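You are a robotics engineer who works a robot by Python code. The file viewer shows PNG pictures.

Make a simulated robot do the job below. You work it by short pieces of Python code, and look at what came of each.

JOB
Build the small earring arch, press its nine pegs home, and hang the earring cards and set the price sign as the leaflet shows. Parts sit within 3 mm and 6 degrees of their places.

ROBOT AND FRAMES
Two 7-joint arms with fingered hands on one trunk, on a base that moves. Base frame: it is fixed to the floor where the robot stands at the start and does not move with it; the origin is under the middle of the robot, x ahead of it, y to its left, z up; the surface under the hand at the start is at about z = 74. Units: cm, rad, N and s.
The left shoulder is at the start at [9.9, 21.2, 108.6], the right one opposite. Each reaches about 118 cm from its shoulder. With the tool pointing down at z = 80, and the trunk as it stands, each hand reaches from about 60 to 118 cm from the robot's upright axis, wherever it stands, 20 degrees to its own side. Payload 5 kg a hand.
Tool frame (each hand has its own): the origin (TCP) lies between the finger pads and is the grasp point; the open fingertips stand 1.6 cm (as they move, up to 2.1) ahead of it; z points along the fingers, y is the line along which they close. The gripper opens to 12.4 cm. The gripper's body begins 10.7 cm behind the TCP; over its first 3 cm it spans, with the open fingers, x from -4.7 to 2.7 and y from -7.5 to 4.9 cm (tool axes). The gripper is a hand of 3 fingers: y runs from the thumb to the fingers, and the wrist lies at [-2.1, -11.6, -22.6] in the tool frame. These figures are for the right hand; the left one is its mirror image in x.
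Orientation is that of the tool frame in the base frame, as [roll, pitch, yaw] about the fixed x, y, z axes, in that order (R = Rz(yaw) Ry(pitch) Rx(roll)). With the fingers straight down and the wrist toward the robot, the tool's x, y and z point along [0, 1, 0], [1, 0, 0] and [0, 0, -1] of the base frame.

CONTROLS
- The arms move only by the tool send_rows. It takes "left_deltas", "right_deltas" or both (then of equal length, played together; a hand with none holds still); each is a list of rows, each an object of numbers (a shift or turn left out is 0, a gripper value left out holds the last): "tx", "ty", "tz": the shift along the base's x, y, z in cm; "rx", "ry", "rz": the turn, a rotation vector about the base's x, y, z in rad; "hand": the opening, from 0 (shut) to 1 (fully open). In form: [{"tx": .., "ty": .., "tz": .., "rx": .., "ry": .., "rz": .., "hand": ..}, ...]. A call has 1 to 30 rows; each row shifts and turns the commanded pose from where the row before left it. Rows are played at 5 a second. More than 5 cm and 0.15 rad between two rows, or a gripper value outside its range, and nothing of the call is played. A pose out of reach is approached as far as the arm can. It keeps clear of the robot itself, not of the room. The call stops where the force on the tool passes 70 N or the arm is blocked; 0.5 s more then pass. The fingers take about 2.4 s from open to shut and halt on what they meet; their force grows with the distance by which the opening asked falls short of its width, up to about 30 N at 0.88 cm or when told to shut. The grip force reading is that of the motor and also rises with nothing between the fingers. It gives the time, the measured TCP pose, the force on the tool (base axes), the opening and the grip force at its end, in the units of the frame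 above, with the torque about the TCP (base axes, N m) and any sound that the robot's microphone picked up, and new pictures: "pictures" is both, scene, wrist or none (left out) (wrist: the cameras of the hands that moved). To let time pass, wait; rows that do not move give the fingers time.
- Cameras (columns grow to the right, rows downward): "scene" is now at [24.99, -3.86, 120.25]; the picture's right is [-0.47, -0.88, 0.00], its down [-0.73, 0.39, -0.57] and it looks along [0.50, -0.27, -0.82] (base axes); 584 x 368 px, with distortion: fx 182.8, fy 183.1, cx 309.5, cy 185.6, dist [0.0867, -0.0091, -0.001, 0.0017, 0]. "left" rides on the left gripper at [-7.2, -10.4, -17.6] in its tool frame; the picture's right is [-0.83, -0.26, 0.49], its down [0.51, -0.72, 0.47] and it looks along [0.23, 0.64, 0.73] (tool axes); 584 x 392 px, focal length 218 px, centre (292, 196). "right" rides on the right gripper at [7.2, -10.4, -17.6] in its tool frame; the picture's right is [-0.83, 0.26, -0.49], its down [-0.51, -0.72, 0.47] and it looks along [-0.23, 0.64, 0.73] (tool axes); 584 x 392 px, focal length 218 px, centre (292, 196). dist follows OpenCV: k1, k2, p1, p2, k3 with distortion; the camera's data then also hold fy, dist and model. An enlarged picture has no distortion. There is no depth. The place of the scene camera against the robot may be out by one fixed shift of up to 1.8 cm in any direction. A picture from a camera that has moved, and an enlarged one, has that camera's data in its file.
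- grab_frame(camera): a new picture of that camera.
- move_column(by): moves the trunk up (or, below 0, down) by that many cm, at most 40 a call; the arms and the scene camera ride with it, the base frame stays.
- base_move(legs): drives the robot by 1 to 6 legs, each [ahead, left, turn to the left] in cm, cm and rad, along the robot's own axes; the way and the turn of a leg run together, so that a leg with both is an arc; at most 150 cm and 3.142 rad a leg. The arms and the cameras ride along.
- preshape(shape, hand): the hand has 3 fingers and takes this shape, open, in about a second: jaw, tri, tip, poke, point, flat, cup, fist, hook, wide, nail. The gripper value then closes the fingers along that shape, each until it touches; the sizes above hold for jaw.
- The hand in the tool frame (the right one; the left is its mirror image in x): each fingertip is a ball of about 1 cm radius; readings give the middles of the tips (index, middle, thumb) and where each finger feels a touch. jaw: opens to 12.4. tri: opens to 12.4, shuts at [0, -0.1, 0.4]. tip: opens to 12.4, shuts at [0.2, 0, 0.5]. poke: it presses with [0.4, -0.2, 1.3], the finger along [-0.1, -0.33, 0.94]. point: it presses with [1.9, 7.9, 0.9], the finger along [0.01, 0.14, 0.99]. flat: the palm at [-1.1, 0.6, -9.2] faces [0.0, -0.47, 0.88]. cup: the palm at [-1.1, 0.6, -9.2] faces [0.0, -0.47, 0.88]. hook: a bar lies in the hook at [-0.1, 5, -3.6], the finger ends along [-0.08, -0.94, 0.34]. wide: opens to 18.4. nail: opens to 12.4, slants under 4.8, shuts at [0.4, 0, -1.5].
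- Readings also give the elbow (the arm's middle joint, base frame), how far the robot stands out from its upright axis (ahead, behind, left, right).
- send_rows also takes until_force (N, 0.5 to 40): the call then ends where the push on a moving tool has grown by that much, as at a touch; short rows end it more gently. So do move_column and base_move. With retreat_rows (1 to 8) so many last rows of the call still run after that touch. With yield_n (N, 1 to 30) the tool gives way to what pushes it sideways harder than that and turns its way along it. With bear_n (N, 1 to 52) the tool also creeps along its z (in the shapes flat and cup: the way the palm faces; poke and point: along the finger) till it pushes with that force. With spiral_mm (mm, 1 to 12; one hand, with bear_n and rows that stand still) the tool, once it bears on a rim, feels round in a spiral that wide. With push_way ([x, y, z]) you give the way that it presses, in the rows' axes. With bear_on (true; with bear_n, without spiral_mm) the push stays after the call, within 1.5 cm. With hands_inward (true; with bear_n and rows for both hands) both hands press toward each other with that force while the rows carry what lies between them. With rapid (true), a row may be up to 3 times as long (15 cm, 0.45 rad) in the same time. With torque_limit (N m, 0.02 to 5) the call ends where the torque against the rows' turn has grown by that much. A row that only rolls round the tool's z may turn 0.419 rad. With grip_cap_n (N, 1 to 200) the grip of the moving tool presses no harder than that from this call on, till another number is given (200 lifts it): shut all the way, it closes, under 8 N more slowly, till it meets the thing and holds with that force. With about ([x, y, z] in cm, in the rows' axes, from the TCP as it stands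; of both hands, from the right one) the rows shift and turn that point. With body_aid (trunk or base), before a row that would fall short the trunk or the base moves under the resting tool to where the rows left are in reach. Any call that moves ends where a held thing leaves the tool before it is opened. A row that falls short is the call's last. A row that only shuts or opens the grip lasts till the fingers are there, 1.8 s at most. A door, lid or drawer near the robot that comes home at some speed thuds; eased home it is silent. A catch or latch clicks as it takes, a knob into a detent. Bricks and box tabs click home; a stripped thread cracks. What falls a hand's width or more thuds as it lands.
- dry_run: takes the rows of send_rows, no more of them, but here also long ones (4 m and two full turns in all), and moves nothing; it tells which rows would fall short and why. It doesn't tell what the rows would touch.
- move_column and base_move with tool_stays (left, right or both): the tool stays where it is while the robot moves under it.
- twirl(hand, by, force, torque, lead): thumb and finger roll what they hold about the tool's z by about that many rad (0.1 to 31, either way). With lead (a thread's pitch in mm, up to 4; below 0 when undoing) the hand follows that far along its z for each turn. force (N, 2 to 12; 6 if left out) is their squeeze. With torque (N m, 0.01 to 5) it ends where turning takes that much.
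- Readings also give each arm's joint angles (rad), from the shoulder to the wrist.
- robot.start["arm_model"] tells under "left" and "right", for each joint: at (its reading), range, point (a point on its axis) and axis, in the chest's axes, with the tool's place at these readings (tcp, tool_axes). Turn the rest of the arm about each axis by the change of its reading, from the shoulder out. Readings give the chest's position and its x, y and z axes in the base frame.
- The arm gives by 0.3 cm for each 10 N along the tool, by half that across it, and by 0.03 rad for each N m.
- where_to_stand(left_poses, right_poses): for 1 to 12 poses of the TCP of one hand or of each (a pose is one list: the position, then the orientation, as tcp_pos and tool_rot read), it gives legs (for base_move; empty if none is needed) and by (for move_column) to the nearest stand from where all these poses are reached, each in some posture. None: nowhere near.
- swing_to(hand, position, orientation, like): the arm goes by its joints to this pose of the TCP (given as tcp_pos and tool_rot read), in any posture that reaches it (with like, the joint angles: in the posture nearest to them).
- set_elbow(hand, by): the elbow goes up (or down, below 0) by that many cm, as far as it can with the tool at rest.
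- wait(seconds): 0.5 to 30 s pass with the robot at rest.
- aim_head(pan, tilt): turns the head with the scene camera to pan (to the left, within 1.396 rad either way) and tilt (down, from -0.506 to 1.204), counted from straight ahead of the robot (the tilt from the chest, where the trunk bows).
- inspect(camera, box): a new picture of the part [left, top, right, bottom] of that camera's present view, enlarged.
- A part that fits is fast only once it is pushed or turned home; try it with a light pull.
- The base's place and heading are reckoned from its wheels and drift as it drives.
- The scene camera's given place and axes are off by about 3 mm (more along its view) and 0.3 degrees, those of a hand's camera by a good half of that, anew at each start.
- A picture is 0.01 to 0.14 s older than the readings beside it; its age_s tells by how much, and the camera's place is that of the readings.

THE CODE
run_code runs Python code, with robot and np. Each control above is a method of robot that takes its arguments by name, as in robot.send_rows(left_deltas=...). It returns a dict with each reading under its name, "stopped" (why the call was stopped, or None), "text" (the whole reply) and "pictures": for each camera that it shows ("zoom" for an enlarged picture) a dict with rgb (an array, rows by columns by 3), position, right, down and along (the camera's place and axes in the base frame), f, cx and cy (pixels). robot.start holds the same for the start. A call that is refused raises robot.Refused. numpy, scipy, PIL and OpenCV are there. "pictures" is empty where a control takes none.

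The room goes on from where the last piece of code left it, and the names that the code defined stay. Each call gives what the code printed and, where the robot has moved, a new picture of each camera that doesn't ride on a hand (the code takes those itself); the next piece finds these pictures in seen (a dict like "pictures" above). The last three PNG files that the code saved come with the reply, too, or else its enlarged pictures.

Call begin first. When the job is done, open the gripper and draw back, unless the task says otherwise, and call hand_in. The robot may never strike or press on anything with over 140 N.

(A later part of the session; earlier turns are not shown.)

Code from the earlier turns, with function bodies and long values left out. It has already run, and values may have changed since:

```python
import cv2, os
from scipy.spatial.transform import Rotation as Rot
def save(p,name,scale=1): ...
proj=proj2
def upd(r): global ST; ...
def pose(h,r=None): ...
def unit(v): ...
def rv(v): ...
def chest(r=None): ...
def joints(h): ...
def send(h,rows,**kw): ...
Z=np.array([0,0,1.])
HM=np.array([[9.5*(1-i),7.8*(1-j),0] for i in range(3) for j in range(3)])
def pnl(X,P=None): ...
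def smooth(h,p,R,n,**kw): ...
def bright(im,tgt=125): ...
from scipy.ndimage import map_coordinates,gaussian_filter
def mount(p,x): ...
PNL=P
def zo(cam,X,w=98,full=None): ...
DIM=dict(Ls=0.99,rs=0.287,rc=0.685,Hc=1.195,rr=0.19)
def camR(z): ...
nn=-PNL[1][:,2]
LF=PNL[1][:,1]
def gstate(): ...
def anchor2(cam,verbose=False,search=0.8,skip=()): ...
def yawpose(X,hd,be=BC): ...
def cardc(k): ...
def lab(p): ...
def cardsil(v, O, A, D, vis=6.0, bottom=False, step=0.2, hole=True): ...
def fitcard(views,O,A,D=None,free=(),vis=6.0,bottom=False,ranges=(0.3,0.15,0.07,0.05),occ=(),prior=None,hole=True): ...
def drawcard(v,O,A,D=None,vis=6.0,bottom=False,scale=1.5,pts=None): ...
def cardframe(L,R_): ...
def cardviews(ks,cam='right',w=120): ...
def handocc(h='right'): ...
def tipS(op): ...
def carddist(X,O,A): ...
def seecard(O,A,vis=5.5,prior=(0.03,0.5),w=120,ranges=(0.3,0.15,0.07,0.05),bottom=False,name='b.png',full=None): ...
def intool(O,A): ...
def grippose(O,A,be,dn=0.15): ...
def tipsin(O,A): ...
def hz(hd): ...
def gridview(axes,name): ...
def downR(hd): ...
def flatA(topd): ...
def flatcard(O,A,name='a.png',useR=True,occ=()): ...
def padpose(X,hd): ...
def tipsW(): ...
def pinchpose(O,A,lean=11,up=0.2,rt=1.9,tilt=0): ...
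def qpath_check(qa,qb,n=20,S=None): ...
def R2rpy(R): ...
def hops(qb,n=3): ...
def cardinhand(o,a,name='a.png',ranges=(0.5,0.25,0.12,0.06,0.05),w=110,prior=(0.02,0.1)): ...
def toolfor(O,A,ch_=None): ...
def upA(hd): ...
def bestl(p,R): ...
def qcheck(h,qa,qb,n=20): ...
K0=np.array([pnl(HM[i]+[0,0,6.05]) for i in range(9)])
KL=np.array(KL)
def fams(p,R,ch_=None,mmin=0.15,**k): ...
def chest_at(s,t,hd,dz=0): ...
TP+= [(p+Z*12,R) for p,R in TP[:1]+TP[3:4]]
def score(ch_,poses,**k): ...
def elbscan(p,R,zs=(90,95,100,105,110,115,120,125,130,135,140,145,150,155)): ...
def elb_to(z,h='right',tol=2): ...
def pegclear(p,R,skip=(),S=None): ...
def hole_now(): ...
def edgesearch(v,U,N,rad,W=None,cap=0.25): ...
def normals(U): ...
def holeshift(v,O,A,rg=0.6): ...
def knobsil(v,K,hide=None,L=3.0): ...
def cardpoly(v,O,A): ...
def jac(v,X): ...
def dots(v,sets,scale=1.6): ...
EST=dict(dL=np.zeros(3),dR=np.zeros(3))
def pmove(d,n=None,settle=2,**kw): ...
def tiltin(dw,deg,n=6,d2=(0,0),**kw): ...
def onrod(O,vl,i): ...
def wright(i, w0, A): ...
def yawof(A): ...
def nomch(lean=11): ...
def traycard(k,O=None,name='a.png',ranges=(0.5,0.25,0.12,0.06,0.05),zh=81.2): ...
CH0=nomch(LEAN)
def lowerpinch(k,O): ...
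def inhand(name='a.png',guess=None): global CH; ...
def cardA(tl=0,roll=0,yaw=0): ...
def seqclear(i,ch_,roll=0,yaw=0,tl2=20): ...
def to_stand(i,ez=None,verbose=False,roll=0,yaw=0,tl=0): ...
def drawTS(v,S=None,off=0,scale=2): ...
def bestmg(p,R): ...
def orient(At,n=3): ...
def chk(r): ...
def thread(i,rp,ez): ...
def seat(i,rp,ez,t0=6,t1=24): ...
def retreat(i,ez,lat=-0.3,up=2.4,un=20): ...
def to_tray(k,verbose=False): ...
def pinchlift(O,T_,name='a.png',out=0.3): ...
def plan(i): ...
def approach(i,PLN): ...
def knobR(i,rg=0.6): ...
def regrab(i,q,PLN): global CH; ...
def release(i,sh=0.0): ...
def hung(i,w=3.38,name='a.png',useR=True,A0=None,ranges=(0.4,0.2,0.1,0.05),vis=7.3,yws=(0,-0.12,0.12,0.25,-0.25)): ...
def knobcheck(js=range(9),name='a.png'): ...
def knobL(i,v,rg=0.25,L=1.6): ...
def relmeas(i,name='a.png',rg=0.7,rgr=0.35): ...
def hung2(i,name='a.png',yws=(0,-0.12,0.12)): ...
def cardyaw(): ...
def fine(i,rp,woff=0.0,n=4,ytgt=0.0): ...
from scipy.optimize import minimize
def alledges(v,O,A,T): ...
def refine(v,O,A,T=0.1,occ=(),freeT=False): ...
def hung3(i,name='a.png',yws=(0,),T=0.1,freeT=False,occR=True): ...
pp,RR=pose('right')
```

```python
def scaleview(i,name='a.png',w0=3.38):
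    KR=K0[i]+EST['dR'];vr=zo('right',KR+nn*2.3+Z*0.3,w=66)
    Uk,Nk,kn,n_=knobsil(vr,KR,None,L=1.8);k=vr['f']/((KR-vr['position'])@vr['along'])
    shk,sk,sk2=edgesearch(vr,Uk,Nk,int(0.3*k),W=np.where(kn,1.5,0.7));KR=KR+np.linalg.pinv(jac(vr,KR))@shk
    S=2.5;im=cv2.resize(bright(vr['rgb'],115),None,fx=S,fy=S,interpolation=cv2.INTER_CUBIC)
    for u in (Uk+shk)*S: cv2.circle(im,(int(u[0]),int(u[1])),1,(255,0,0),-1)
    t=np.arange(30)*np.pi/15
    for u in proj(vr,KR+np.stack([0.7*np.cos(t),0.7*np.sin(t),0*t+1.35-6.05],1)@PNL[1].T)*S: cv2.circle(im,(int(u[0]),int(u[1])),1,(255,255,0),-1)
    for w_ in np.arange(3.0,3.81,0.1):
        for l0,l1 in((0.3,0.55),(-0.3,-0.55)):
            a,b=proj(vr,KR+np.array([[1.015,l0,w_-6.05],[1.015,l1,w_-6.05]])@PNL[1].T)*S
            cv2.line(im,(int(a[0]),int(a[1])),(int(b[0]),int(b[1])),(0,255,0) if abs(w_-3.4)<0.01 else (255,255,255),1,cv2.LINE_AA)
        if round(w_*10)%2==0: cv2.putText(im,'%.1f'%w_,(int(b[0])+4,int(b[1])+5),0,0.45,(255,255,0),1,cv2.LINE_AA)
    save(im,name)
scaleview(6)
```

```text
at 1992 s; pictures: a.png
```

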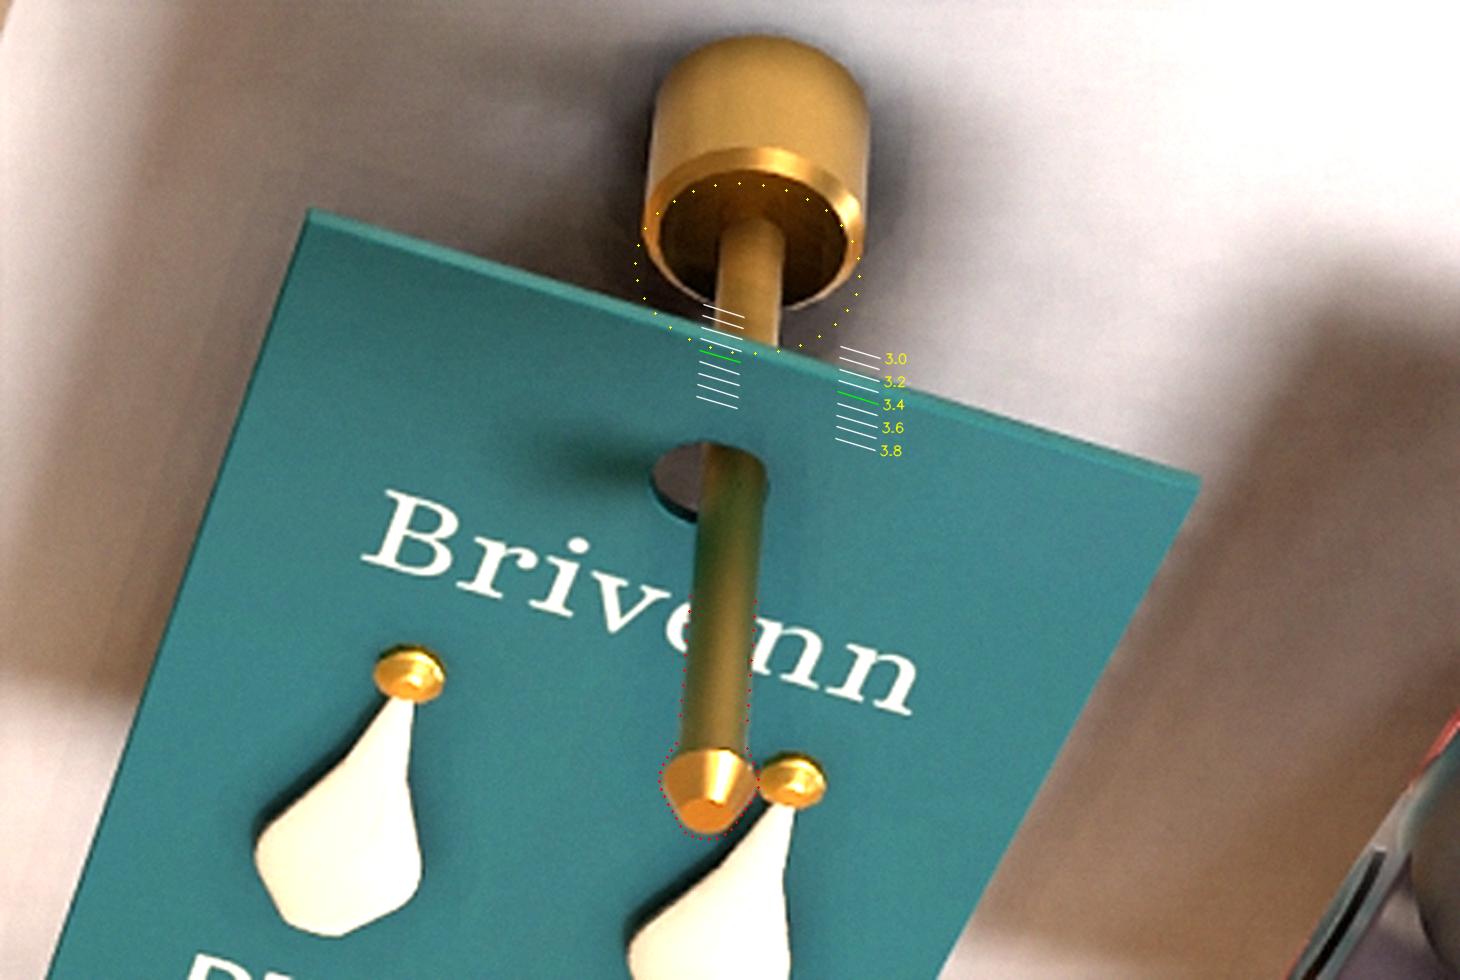

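```python
print(DIM)
CH=CH0;PLN=plan(6)
q=regrab(6,np.array([-0.14,0.1,3.25]),PLN)
```

```text
{'Ls': 0.99, 'rs': 0.287, 'rc': 0.685, 'Hc': 1.195, 'rr': 0.19}
plan 6 roll 0 yaw 0 tilt 21 pegs 0.83 panel 0.5 margin (0.21, 124)
dR [-0.25 -0.02  0.37] 0.48 0.47
[(3.39, 8.3), (1.04, 2.38), (1.03, 0.82), (0.99, 0.42)]
every row is in reach
elbow [33.03, -4.17, 125.75] [ 1.71 -0.19 -1.88  1.33  0.83 -1.79  2.44]
elbow [33.27, -3.39, 127.23] [ 1.75 -0.2  -2.06  1.26  0.7  -1.79  2.48]
dR [-0.22  0.13  0.29] 0.48 0.45
card 6 up -0.26 left 0.01 w 3.06 yaw -2.4 pitch 0.0 roll 1.8 0.0065 126
two views: [-0.1   0.12  3.25] res 0.005 left only [-0.18  0.05  3.16] yaw L -2.4 R -2.2 106 knobs 0.49 0.47
tips [[0.86, -2.17, -1.8], [-0.55, -1.92, 1.51]] [ 1.62 -0.17 -1.93  1.2   0.51 -1.82  2.36]
at 2002 s; pictures: scene, a.png
```

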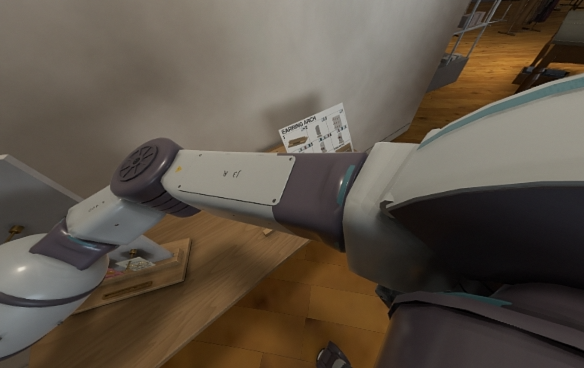

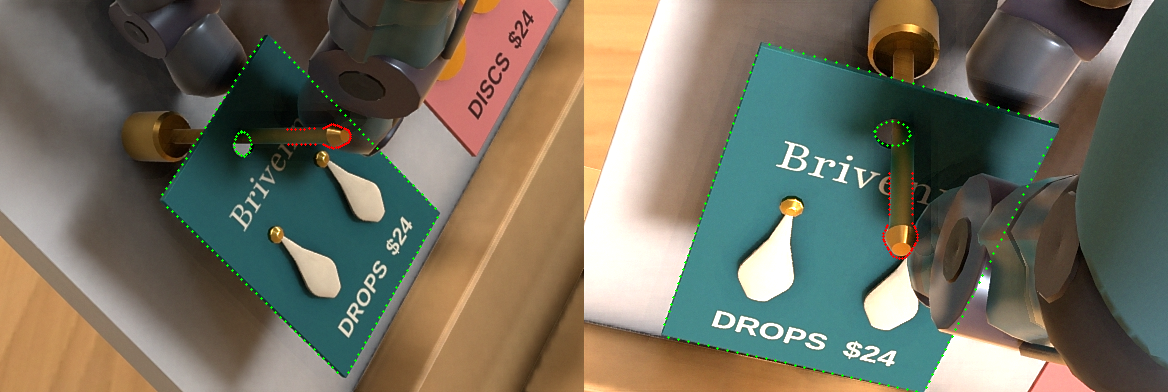

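```python
def ringshift(v,C,r,rg=0.4,arc=None):
    t=np.arange(60)*np.pi/30;U=proj(v,C+np.stack([r*np.cos(t),r*np.sin(t)],1)@PNL[1][:,:2].T);k=v['f']/((C-v['position'])@v['along'])
    sh,s,s2=edgesearch(v,U,normals(U),int(rg*k));return sh,s,U+sh
def pegviews(i):
    x,fl_=anchor2('left');vl=mount(zo('left',KL[i]+nn*2.7,w=98,full=fl_),x);vr=zo('right',K0[i]+EST['dR']+nn*2.7,w=98);return vl,vr
ims=[]
for i in (3,6):
    vl,vr=pegviews(i);M=[];y=[];row=[]
    for v,off in((vl,KL[i]-K0[i]),(vr,EST['dR'])):
        C=pnl(HM[i]+[0,0,1.195])+(0 if v is vl else off);K=K0[i]+off
        sh,s,U=ringshift(v,C,0.585);Uk,Nk,kn,n_=knobsil(v,K,None,L=1.6);k=v['f']/((K-v['position'])@v['along']);shk,sk,_=edgesearch(v,Uk,Nk,int(0.35*k),W=np.where(kn,1.5,0.7))
        Jc,Jk=jac(v,C),jac(v,K);C2=C+np.linalg.pinv(Jc)@sh;K2=K+np.linalg.pinv(Jk)@shk;J=jac(v,(C+K)/2);J/=np.linalg.norm(J,2);M.append(J);y.append(J@(K2-C2))
        row.append(dots(v,[(U,(0,255,0)),(Uk+shk,(255,0,0))],1.3))
    M=np.vstack(M);y=np.concatenate(y);r=np.linalg.lstsq(M,y,rcond=None)[0];print(i,(PNL[1].T@r+[0,0,1.195]).round(3),np.abs(M@r-y).max().round(3));ims.append(np.hstack(row))
save(np.vstack(ims),'a.png')
```

```text
3 [-0.09 -0.03  5.99] 0.009
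6 [-0.11  0.    6.06] 0.006
at 2002 s; pictures: a.png
```

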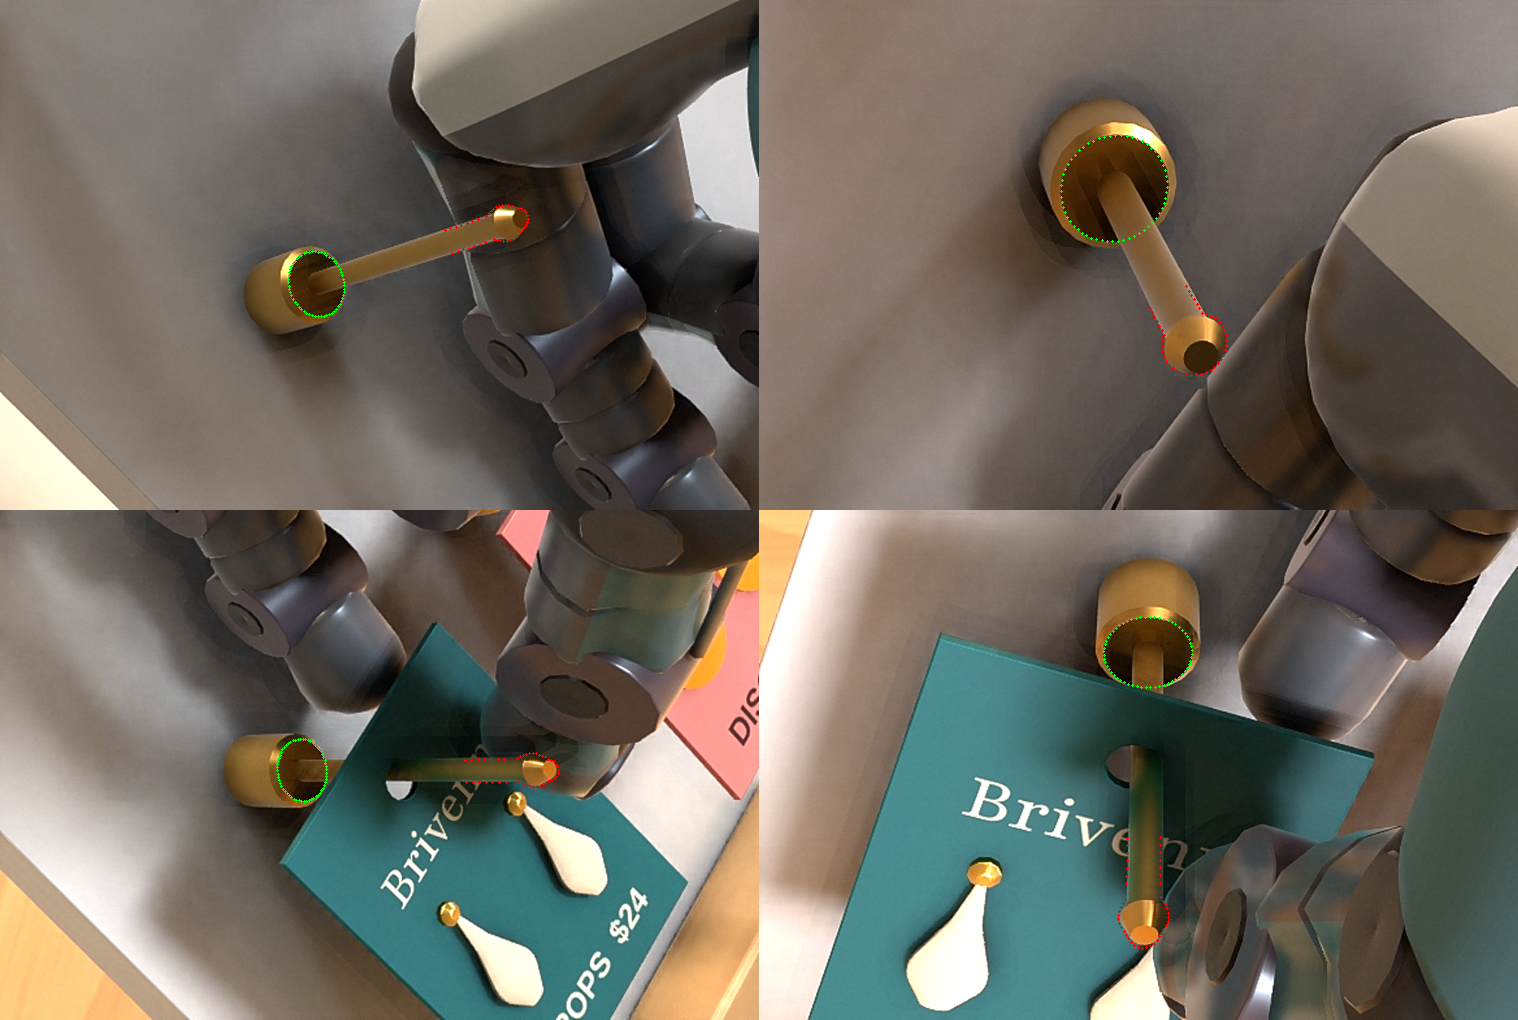

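```python
chk(pmove([0.1,0.1,0.2],n=1));elb_to(126,tol=2)
r=send('right',[{'hand':0.0},{},{},{}],grip_cap_n=12);gstate();inhand('a.png');EST['dL']=-EST['dR']
rp=relmeas(6,'b.png',rg=0.45);print(cardyaw())
rp=fine(6,rp,woff=-0.03)
```

```text
elbow [32.39, -2.57, 125.64] [ 1.72 -0.23 -2.09  1.19  0.7  -1.75  2.46]
  op 0.02 gf 12.0 [[0.2, 0.09, 0.37], None, [0.16, -0.03, 0.47]] [0.32, 0.72, 0.51] [0.04, -0.81, 0.26] [-0.14, 0.2, -0.02] z 90.56
inhand [ 1.83 -0.38  0.69] [ 0.16  0.12 -0.98] [-0.22 -0.96 -0.15] 0.0025 109 slide -0.28 pinch [ 0.06 -1.71  0.09] gf 12.0
rel [ 0.01  0.14 -2.6 ] res 0.003 L 0.38/0.33 R 0.35/0.30 K 0.47/0.40 KL 0.44 full [ 0.01  0.01 -0.01] 
(3.2704856734251817, 18.54664147379847)
yaw now (0.20371931124454873, 18.172383591889886)
rel [ 0.07  0.05 -2.57] res 0.011 L 0.38/0.33 R 0.37/0.31 K 0.46/0.44 KL 0.46 full [-0.16 -0.01  0.13] 
rel [-0.04 -0.03 -2.81] res 0.010 L 0.35/0.32 R 0.31/0.27 K 0.46/0.42 KL 0.46 full [-0.06  0.03  0.04] 
[ 1.59 -0.19 -1.89  1.15  0.5  -1.86  2.35] (0.8, 0.66) w 3.24 aim 3.25
at 2010 s; pictures: scene, a.png, b.png, c.png
```

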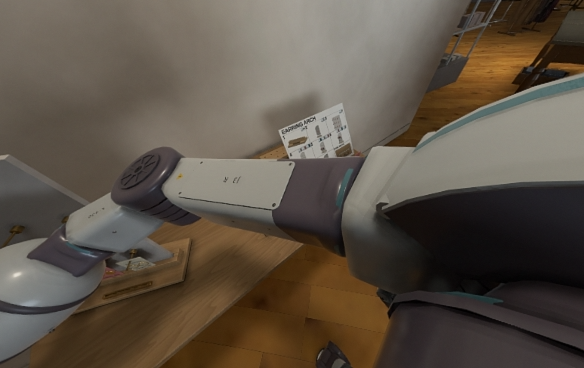

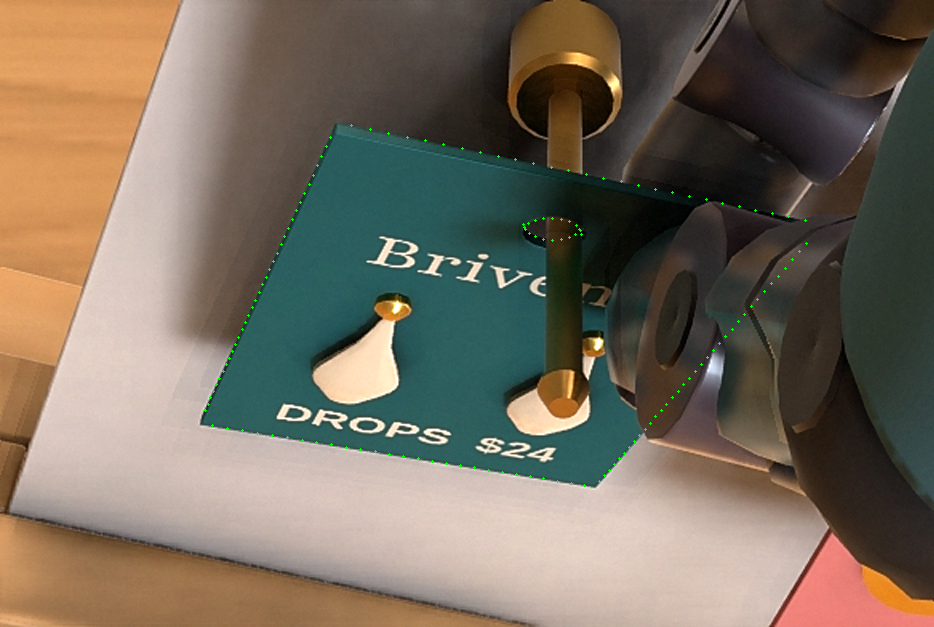

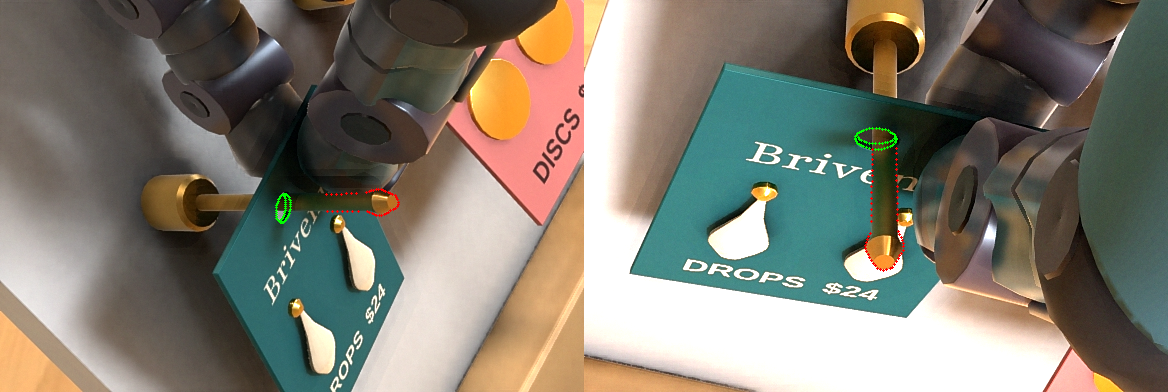

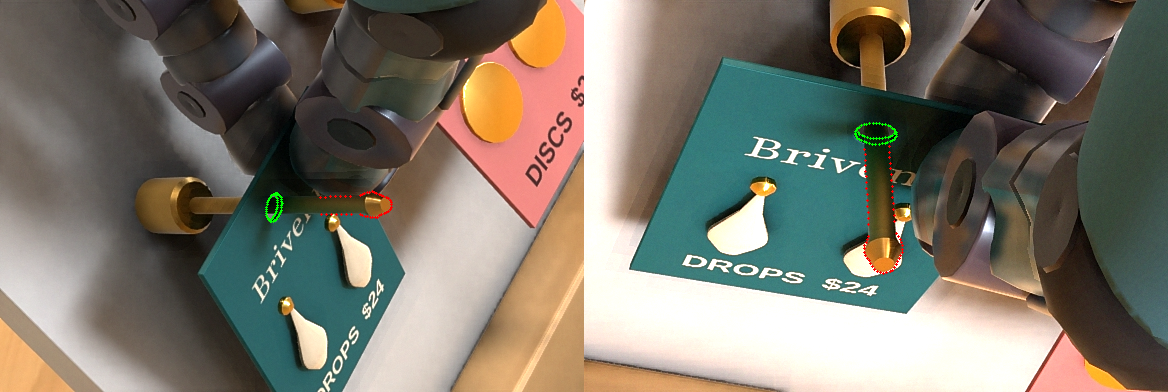

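```python
q,A=release(6)
```

```text
card 6 up -0.26 left -0.13 w 3.19 yaw -0.6 pitch -0.0 roll -0.6 0.0035 123
two views: [-0.14 -0.03  3.29] res 0.004 left only [-0.13 -0.01  3.32] yaw L -0.6 R -0.4 105 knobs 0.48 0.46
tips [[0.96, -2.06, -1.55], [-0.5, -1.54, 1.55]]
at 2014 s; pictures: scene, b.png
```

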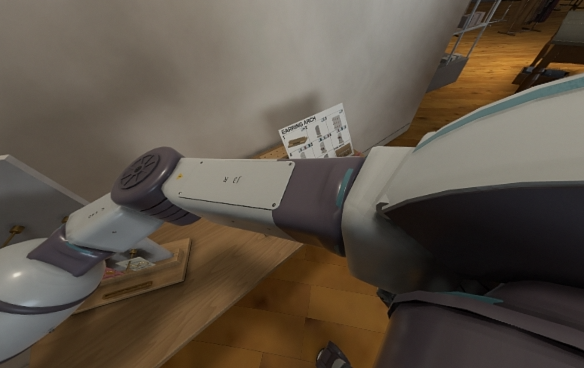

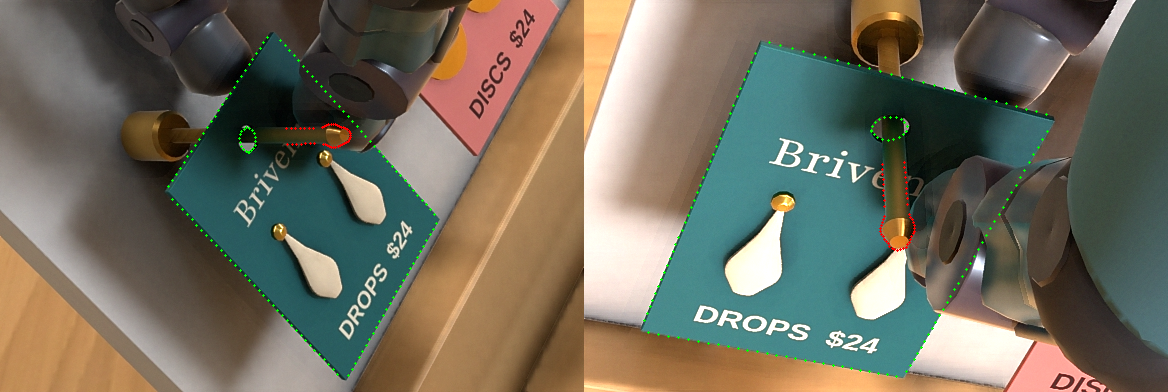

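```python
retreat(6,126,lat=-0.25,up=2.4,un=13);upd(robot.wait(seconds=0.5))
q,A=hung2(6,None)
for i in (7,8):
    pp,RR=pose('right');smooth('right',pp-LF*7.8,RR,6);elb_to(131);upd(robot.wait(seconds=0.5))
    q,A=hung2(i,None);scaleview(i,'ab'[i-7]+'.png')
```

```text
[(0.96, 0.66), (0.99, 0.76), (0.97, 2.62), (3.89, 8.74)]
every row is in reach
elbow [32.61, -3.63, 125.31] [ 1.7  -0.2  -1.99  1.2   0.66 -1.84  2.43]
elbow [32.55, -2.03, 126.7] [ 1.73 -0.23 -1.92  1.28  0.87 -1.82  2.48]
[ 1.73 -0.23 -1.92  1.28  0.87 -1.82  2.48]
card 6 up -0.19 left -0.08 w 3.22 yaw -0.6 pitch -0.1 roll -0.6 0.0068 133
two views: [-0.16 -0.02  3.3 ] res 0.014 left only [-0.13 -0.    3.31] yaw L -0.6 R -1.0 133 knobs 0.50 0.50
elbow [34.3, -6.74, 130.86] [ 1.82 -0.13 -2.02  1.55  0.98 -1.82  2.66]
card 7 up 0.08 left 0.26 w 3.73 yaw 0.4 pitch 1.0 roll -0.5 0.0096 115
two views: [-0.08  0.01  3.49] res 0.027 left only [-0.13 -0.01  3.48] yaw L 0.4 R -0.8 136 knobs 0.45 0.42
elbow [35.31, -12.75, 130.04] [ 1.81 -0.   -2.01  1.78  0.94 -1.9   2.75]
card 8 up 0.10 left 0.44 w 3.75 yaw 2.3 pitch -0.7 roll 0.6 0.0048 111
two views: [-0.09  0.01  3.44] res 0.047 left only [-0.15  0.01  3.46] yaw L 2.3 R 1.0 135 knobs 0.40 0.45
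at 2029 s; pictures: scene, a.png, b.png
```

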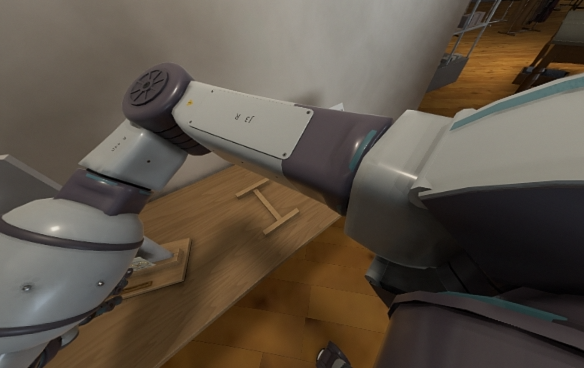

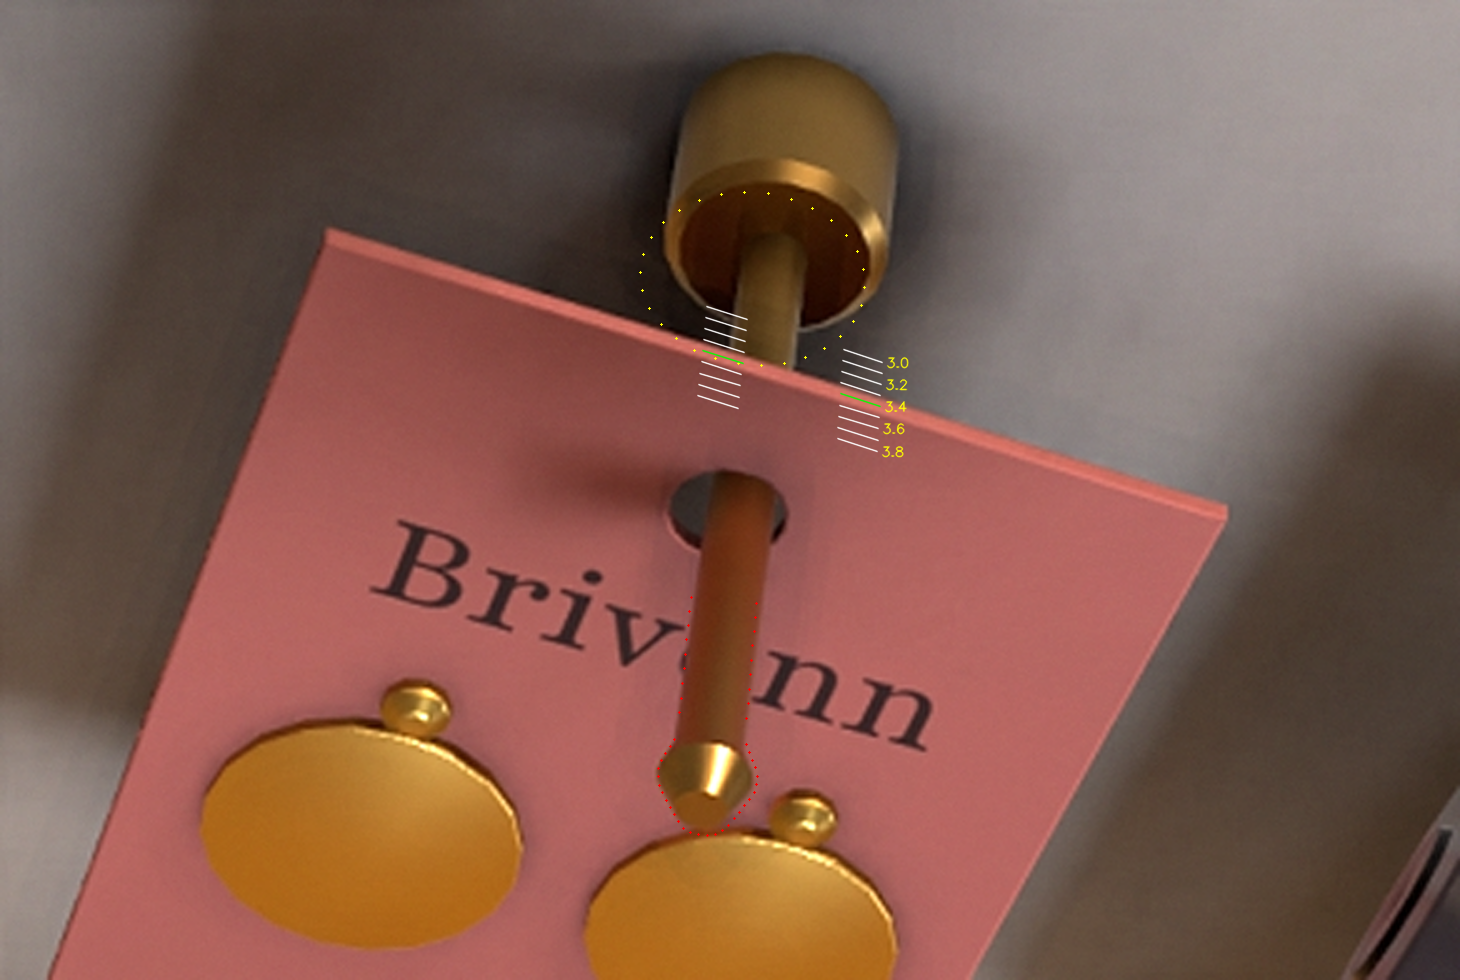

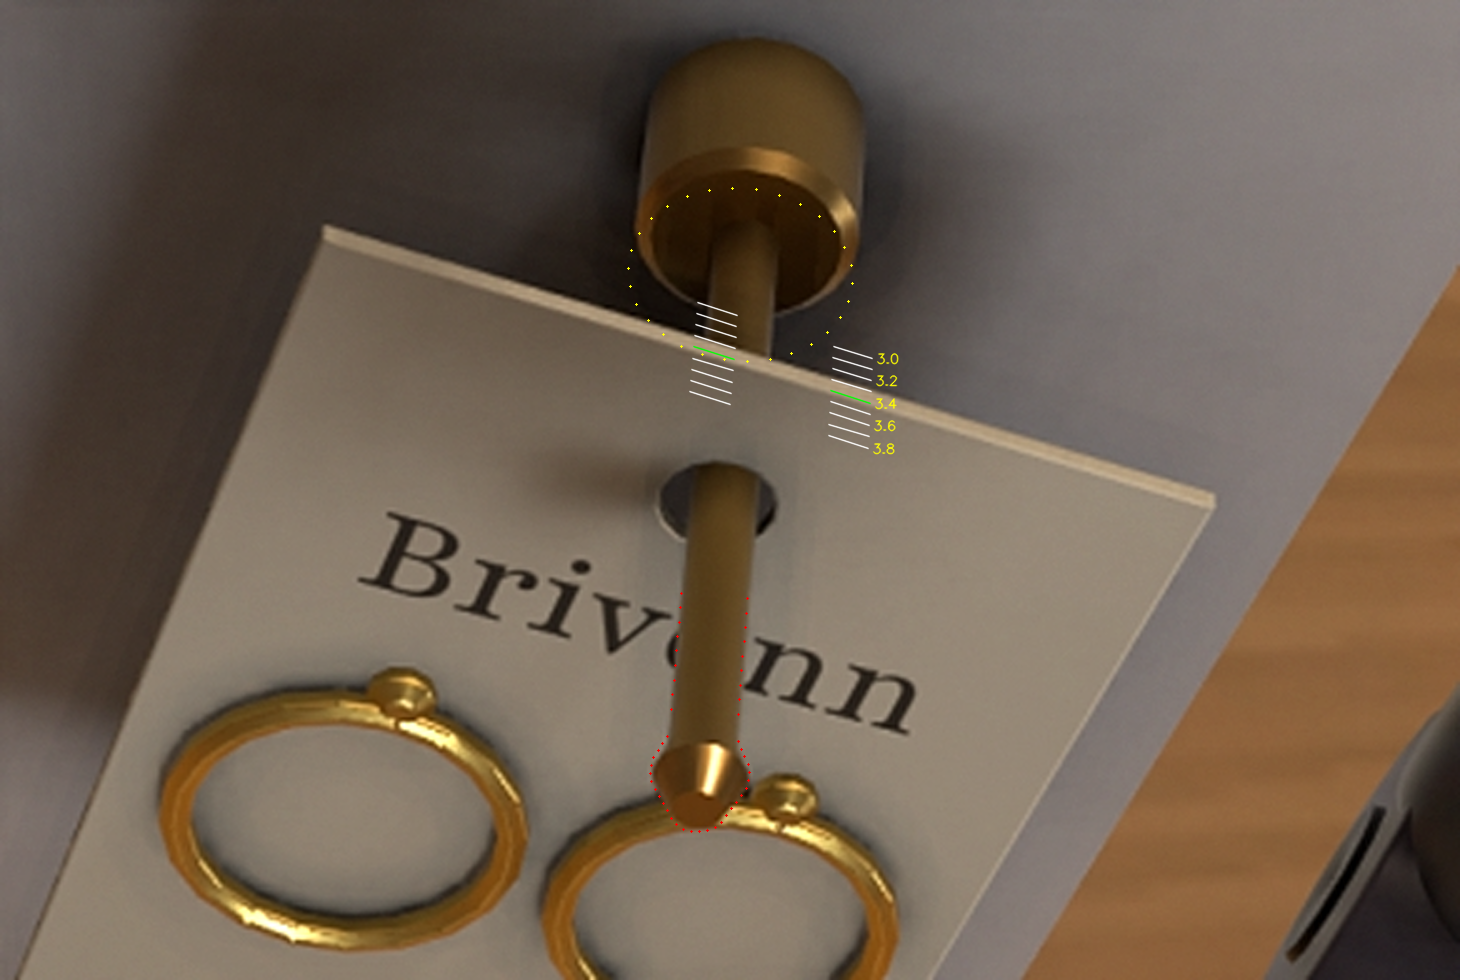

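```python
to_tray('t1');O,A=traycard('t1',name='b.png');O,T_=lowerpinch('t1',O)
```

```text
elbow [-0.75, -56.26, 105.52] [ 0.48  0.94 -0.33  2.11  0.58 -1.2   0.85]
[-0.56  0.93  0.76  1.61  1.39 -0.64 -0.12]
t1 [-14.26 -47.52  81.09] [-14.32 -47.5   81.2 ] rot [1.2 0.2 0.1] 0.0011 73
t1 [-14.33 -47.66  81.23] [-14.31 -47.66  81.2 ] rot [ 1.3  0.5 -0. ] 0.0023 66
[[-0.05, -2.29, -1.82], [-0.25, -1.85, 1.81]]
at 2054 s; pictures: scene, b.png, a.png
```

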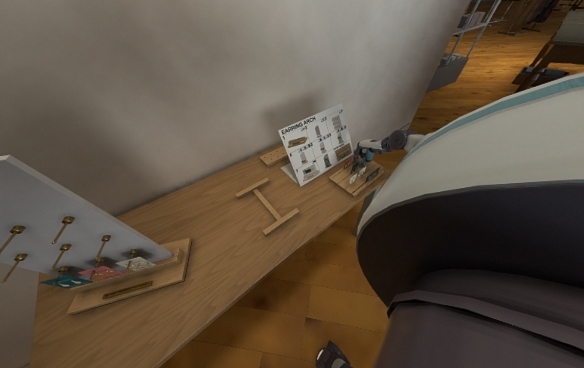

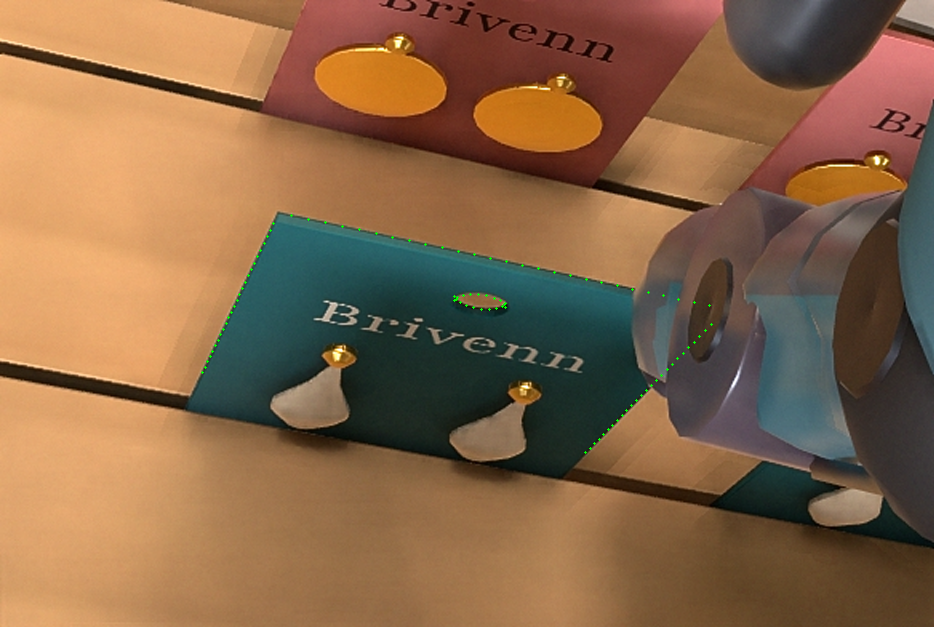

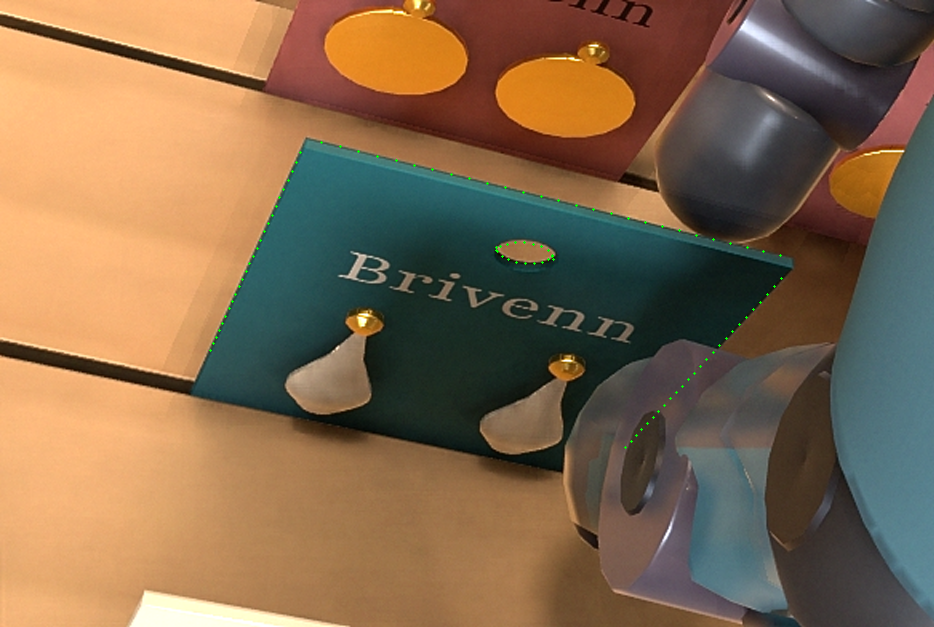

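```python
pinchlift(O,T_);PLN=plan(5)
```

```text
op 0.18 gf 5.6 [[0.18, 0.25, 0.44], None, [0.23, 0.11, 0.31]] [0.3, 0.93, 0.55] [-0.04, -0.64, 0.18] [0.95, 0.05, -0.02] z 81.8
  op 0.18 gf 5.7 [[0.13, 0.13, 0.4], None, [0.25, -0.01, 0.31]] [0.31, 0.8, 0.51] [0.0, -0.9, 0.17] [0.03, 0.31, -0.05] z 93.12
inhand [ 1.94 -0.42  0.94] [ 0.2   0.07 -0.98] [-0.2  -0.97 -0.11] 0.0029 111 slide -0.24 pinch [ 0.26 -1.89  0.07] gf 5.7
plan 5 roll 0 yaw 0 tilt 21 pegs 1.6 panel 0.57 margin (0.16, 140)
at 2060 s; pictures: scene, a.png
```

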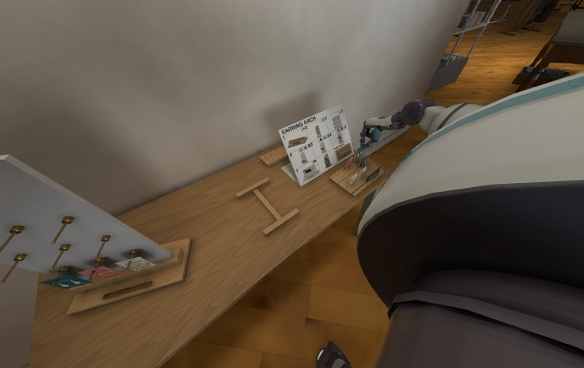

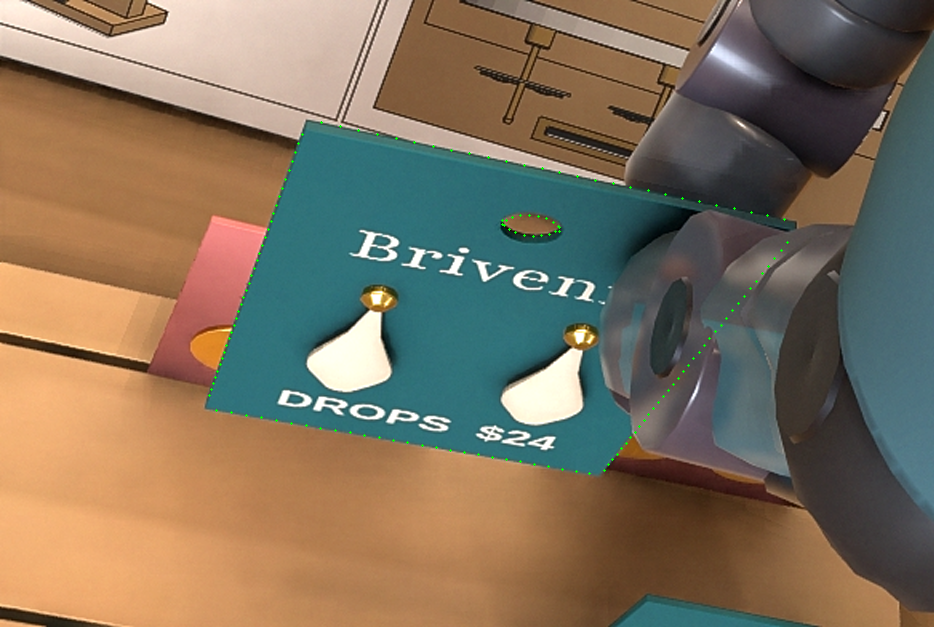

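```python
ch=chest()
for i in (5,2,4,1,3,0):
    o=[]
    for roll in (0,6,12):
        p,R=toolfor(pnl(HM[i]+[0,0,3.27]),cardA(21,roll,0));o.append((roll,bestmg(p,R),pegclear(p,R,skip=(i,))))
    print(i,o)
ch0=ch
for dz in (4,):
    ch=(ch0[0]+Z*dz,ch0[1]);print(dz,[(i,bestmg(*toolfor(pnl(HM[i]+[0,0,3.27]),cardA(21,0,0)))) for i in range(6)])
for s_,t_,hd in ((-70,28,12),(-74,28,12),(-74,24,12),(-76,20,12),(-74,30,0),(-70,34,5)):
    ch=chest_at(s_,t_,hd);print(s_,t_,hd,[(i,bestmg(*toolfor(pnl(HM[i]+[0,0,3.27]),cardA(21,0,0)))[0]) for i in range(6)],score(ch,TP[1:]))
ch=ch0
```

```text
5 [(0, (0.16, 140), (1.6, 0.61)), (6, (0.13, 138), (2.54, 0.4)), (12, (0.13, 135), (3.29, 0.94))]
2 [(0, (0.2, 150), (8.05, 0.61)), (6, (0.16, 147), (7.88, 0.4)), (12, (0.14, 144), (7.71, 0.94))]
4 [(0, (0.25, 140), (0.39, 0.61)), (6, (0.22, 138), (-0.85, 0.4)), (12, (0.19, 135), (-1.36, 0.18))]
1 [(0, (0.27, 149), (3.71, 0.61)), (6, (0.24, 146), (3.04, 0.4)), (12, (0.22, 143), (2.37, 0.18))]
3 [(0, (0.21, 133), (0.39, 0.61)), (6, (0.25, 134), (-0.85, 0.4)), (12, (0.29, 133), (-1.36, 0.18))]
0 [(0, (0.22, 142), (3.71, 0.61)), (6, (0.26, 142), (3.04, 0.4)), (12, (0.29, 142), (2.37, 0.18))]
4 [(0, (0.22, 143)), (1, (0.27, 150)), (2, (0.18, 150)), (3, (0.22, 133)), (4, (0.24, 141)), (5, (0.16, 141))]
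-70 28 12 [(0, 0.29), (1, 0.25), (2, 0.17), (3, 0.28), (4, 0.22), (5, 0.14)] 0.78
-74 28 12 [(0, 0.32), (1, 0.31), (2, 0.23), (3, 0.31), (4, 0.28), (5, 0.21)] 0.74
-74 24 12 [(0, 0.28), (1, 0.33), (2, 0.26), (3, 0.27), (4, 0.3), (5, 0.21)] 0.74
-76 20 12 [(0, 0.24), (1, 0.3), (2, 0.29), (3, 0.24), (4, 0.3), (5, 0.26)] 0.68
-74 30 0 [(0, 0.22), (1, 0.29), (2, 0.3), (3, 0.22), (4, 0.28), (5, 0.27)] 0.49
-70 34 5 [(0, 0.3), (1, 0.27), (2, 0.21), (3, 0.29), (4, 0.23), (5, 0.17)] 0.39
at 2060 s; pictures: none, as the robot has not moved
```

```python
rp=approach(5,PLN)
```

```text
elbow [11.86, -60.19, 138.2] [ 2.21  1.14 -2.48  2.11  0.45 -0.72  1.84]
elbow [28.83, -42.24, 143.29] [ 2.15  0.62 -2.18  2.35  0.73 -1.42  2.41]
elbow [35.15, -17.98, 143.25] [ 2.1   0.1  -2.07  2.05  1.05 -1.62  2.76]
elbow [34.52, -11.41, 143.1] [ 2.1  -0.04 -2.1   1.9   1.15 -1.71  2.88]
  op 0.0 gf 5.0 [[0.21, 0.24, 0.58], None, [0.2, 0.07, 0.52]] [0.43, 0.94, 0.58] [-0.04, -0.79, 0.34] None z 99.99
rel [ 0.06 -0.06  4.67] res 0.003 L 0.48/0.39 R 0.46/0.37 K 0.47/0.42 KL 0.45 full [-0.04  0.08  0.02] 
rel [0.   0.09 1.31] res 0.003 L 0.49/0.40 R 0.46/0.39 K 0.45/0.40 KL 0.00 full [-0.11  0.14  0.11] 
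  op 0.0 gf 5.8 [[0.27, 0.05, 0.38], None, [0.13, 0.03, 0.49]] [0.45, 0.82, 0.49] [0.1, -0.97, 0.23] [0.28, -0.1, -0.36] z 100.38
[ 2.07  0.06 -2.09  1.88  1.07 -1.7   2.79] (1.49, 3.45)
at 2089 s; pictures: scene, a.png
```

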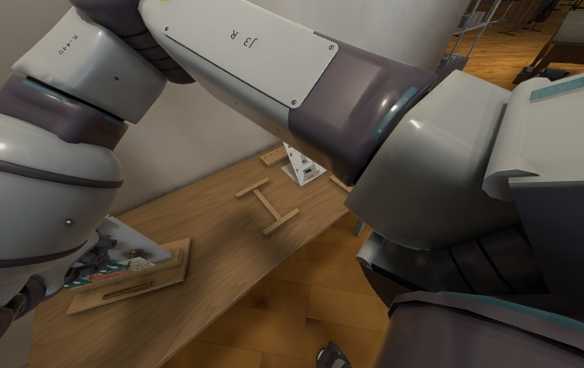

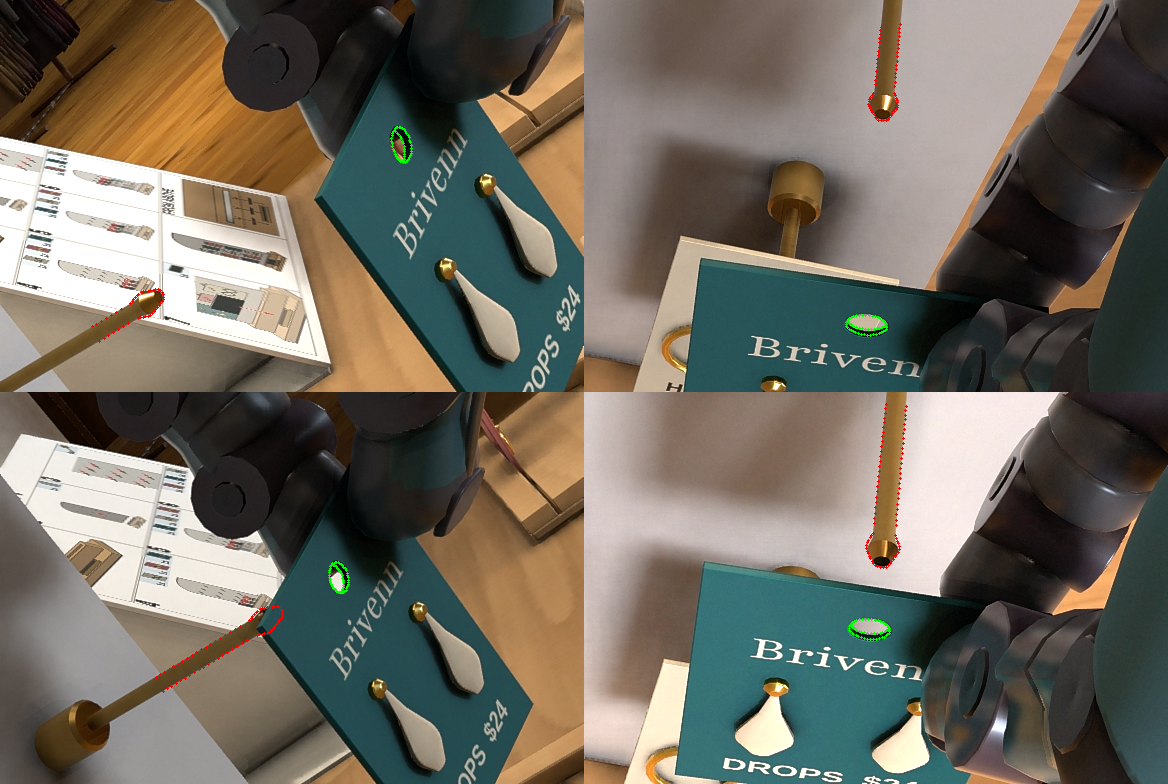

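```python
def seat(i,rp,ez,t1=21,woff=0.0):
    yw,t0=cardyaw();dt=(t1-t0)/2
    if np.hypot(rp[0],rp[1])>0.08: chk(pmove([-rp[0]*0.9,-rp[1]*0.9,0],n=1,settle=0));rp=rp*[0,0,1]
    chk(tiltin(-1.55-rp[2],dt,n=6,d2=(-rp[0],-rp[1]),until_force=2.5));elb_to(ez,tol=2);rp=relmeas(i,None,rg=0.35)
    if np.hypot(rp[0],rp[1])>0.08: chk(pmove([-rp[0]*0.9,-rp[1]*0.9,0],n=1,settle=0));rp=rp*[0,0,1]
    chk(tiltin(-2.25-rp[2],dt,n=6,d2=(-rp[0],-rp[1]),until_force=2.5));print(joints('right'));elb_to(ez,tol=2)
    send('right',[{}]);rp=relmeas(i,'a.png',rg=0.35)
    return fine(i,rp,woff=woff)
rp=thread(5,rp,141)
```

```text
elbow [35.18, -15.97, 142.17] [ 2.07  0.06 -2.09  1.88  1.07 -1.7   2.79]
rel [0.01 0.1  1.31] res 0.004 L 0.48/0.41 R 0.46/0.39 K 0.45/0.40 KL 0.00 full [-0.11  0.14  0.11] 
rel [0.04 0.02 0.96] res 0.000 L 0.49/0.39 R 0.46/0.36 K 0.45/0.41 KL 0.00 lat [-0.1   0.22  0.06] 
rel [-0.07 -0.05  0.38] res 0.000 L 0.49/0.40 R 0.46/0.36 K 0.42/0.40 KL 0.00 lat [-0.1   0.18  0.09] 
rel [-0.02 -0.08 -0.09] res 0.000 L 0.50/0.43 R 0.38/0.35 K 0.45/0.44 KL 0.00 lat [-0.15  0.32  0.09] 
  op 0.0 gf 4.5 [[0.3, 0.13, 0.38], None, [0.16, -0.02, 0.48]] [0.45, 0.82, 0.49] [0.1, -0.97, 0.23] [0.11, 0.15, -0.17] z 100.51
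rel [ 0.09  0.03 -0.87] res 0.016 L 0.44/0.39 R 0.40/0.33 K 0.46/0.42 KL 0.00 full [-0.11  0.27  0.06] 
[ 2.05  0.09 -2.09  1.86  1.04 -1.69  2.74]
at 2094 s; pictures: scene, a.png
```

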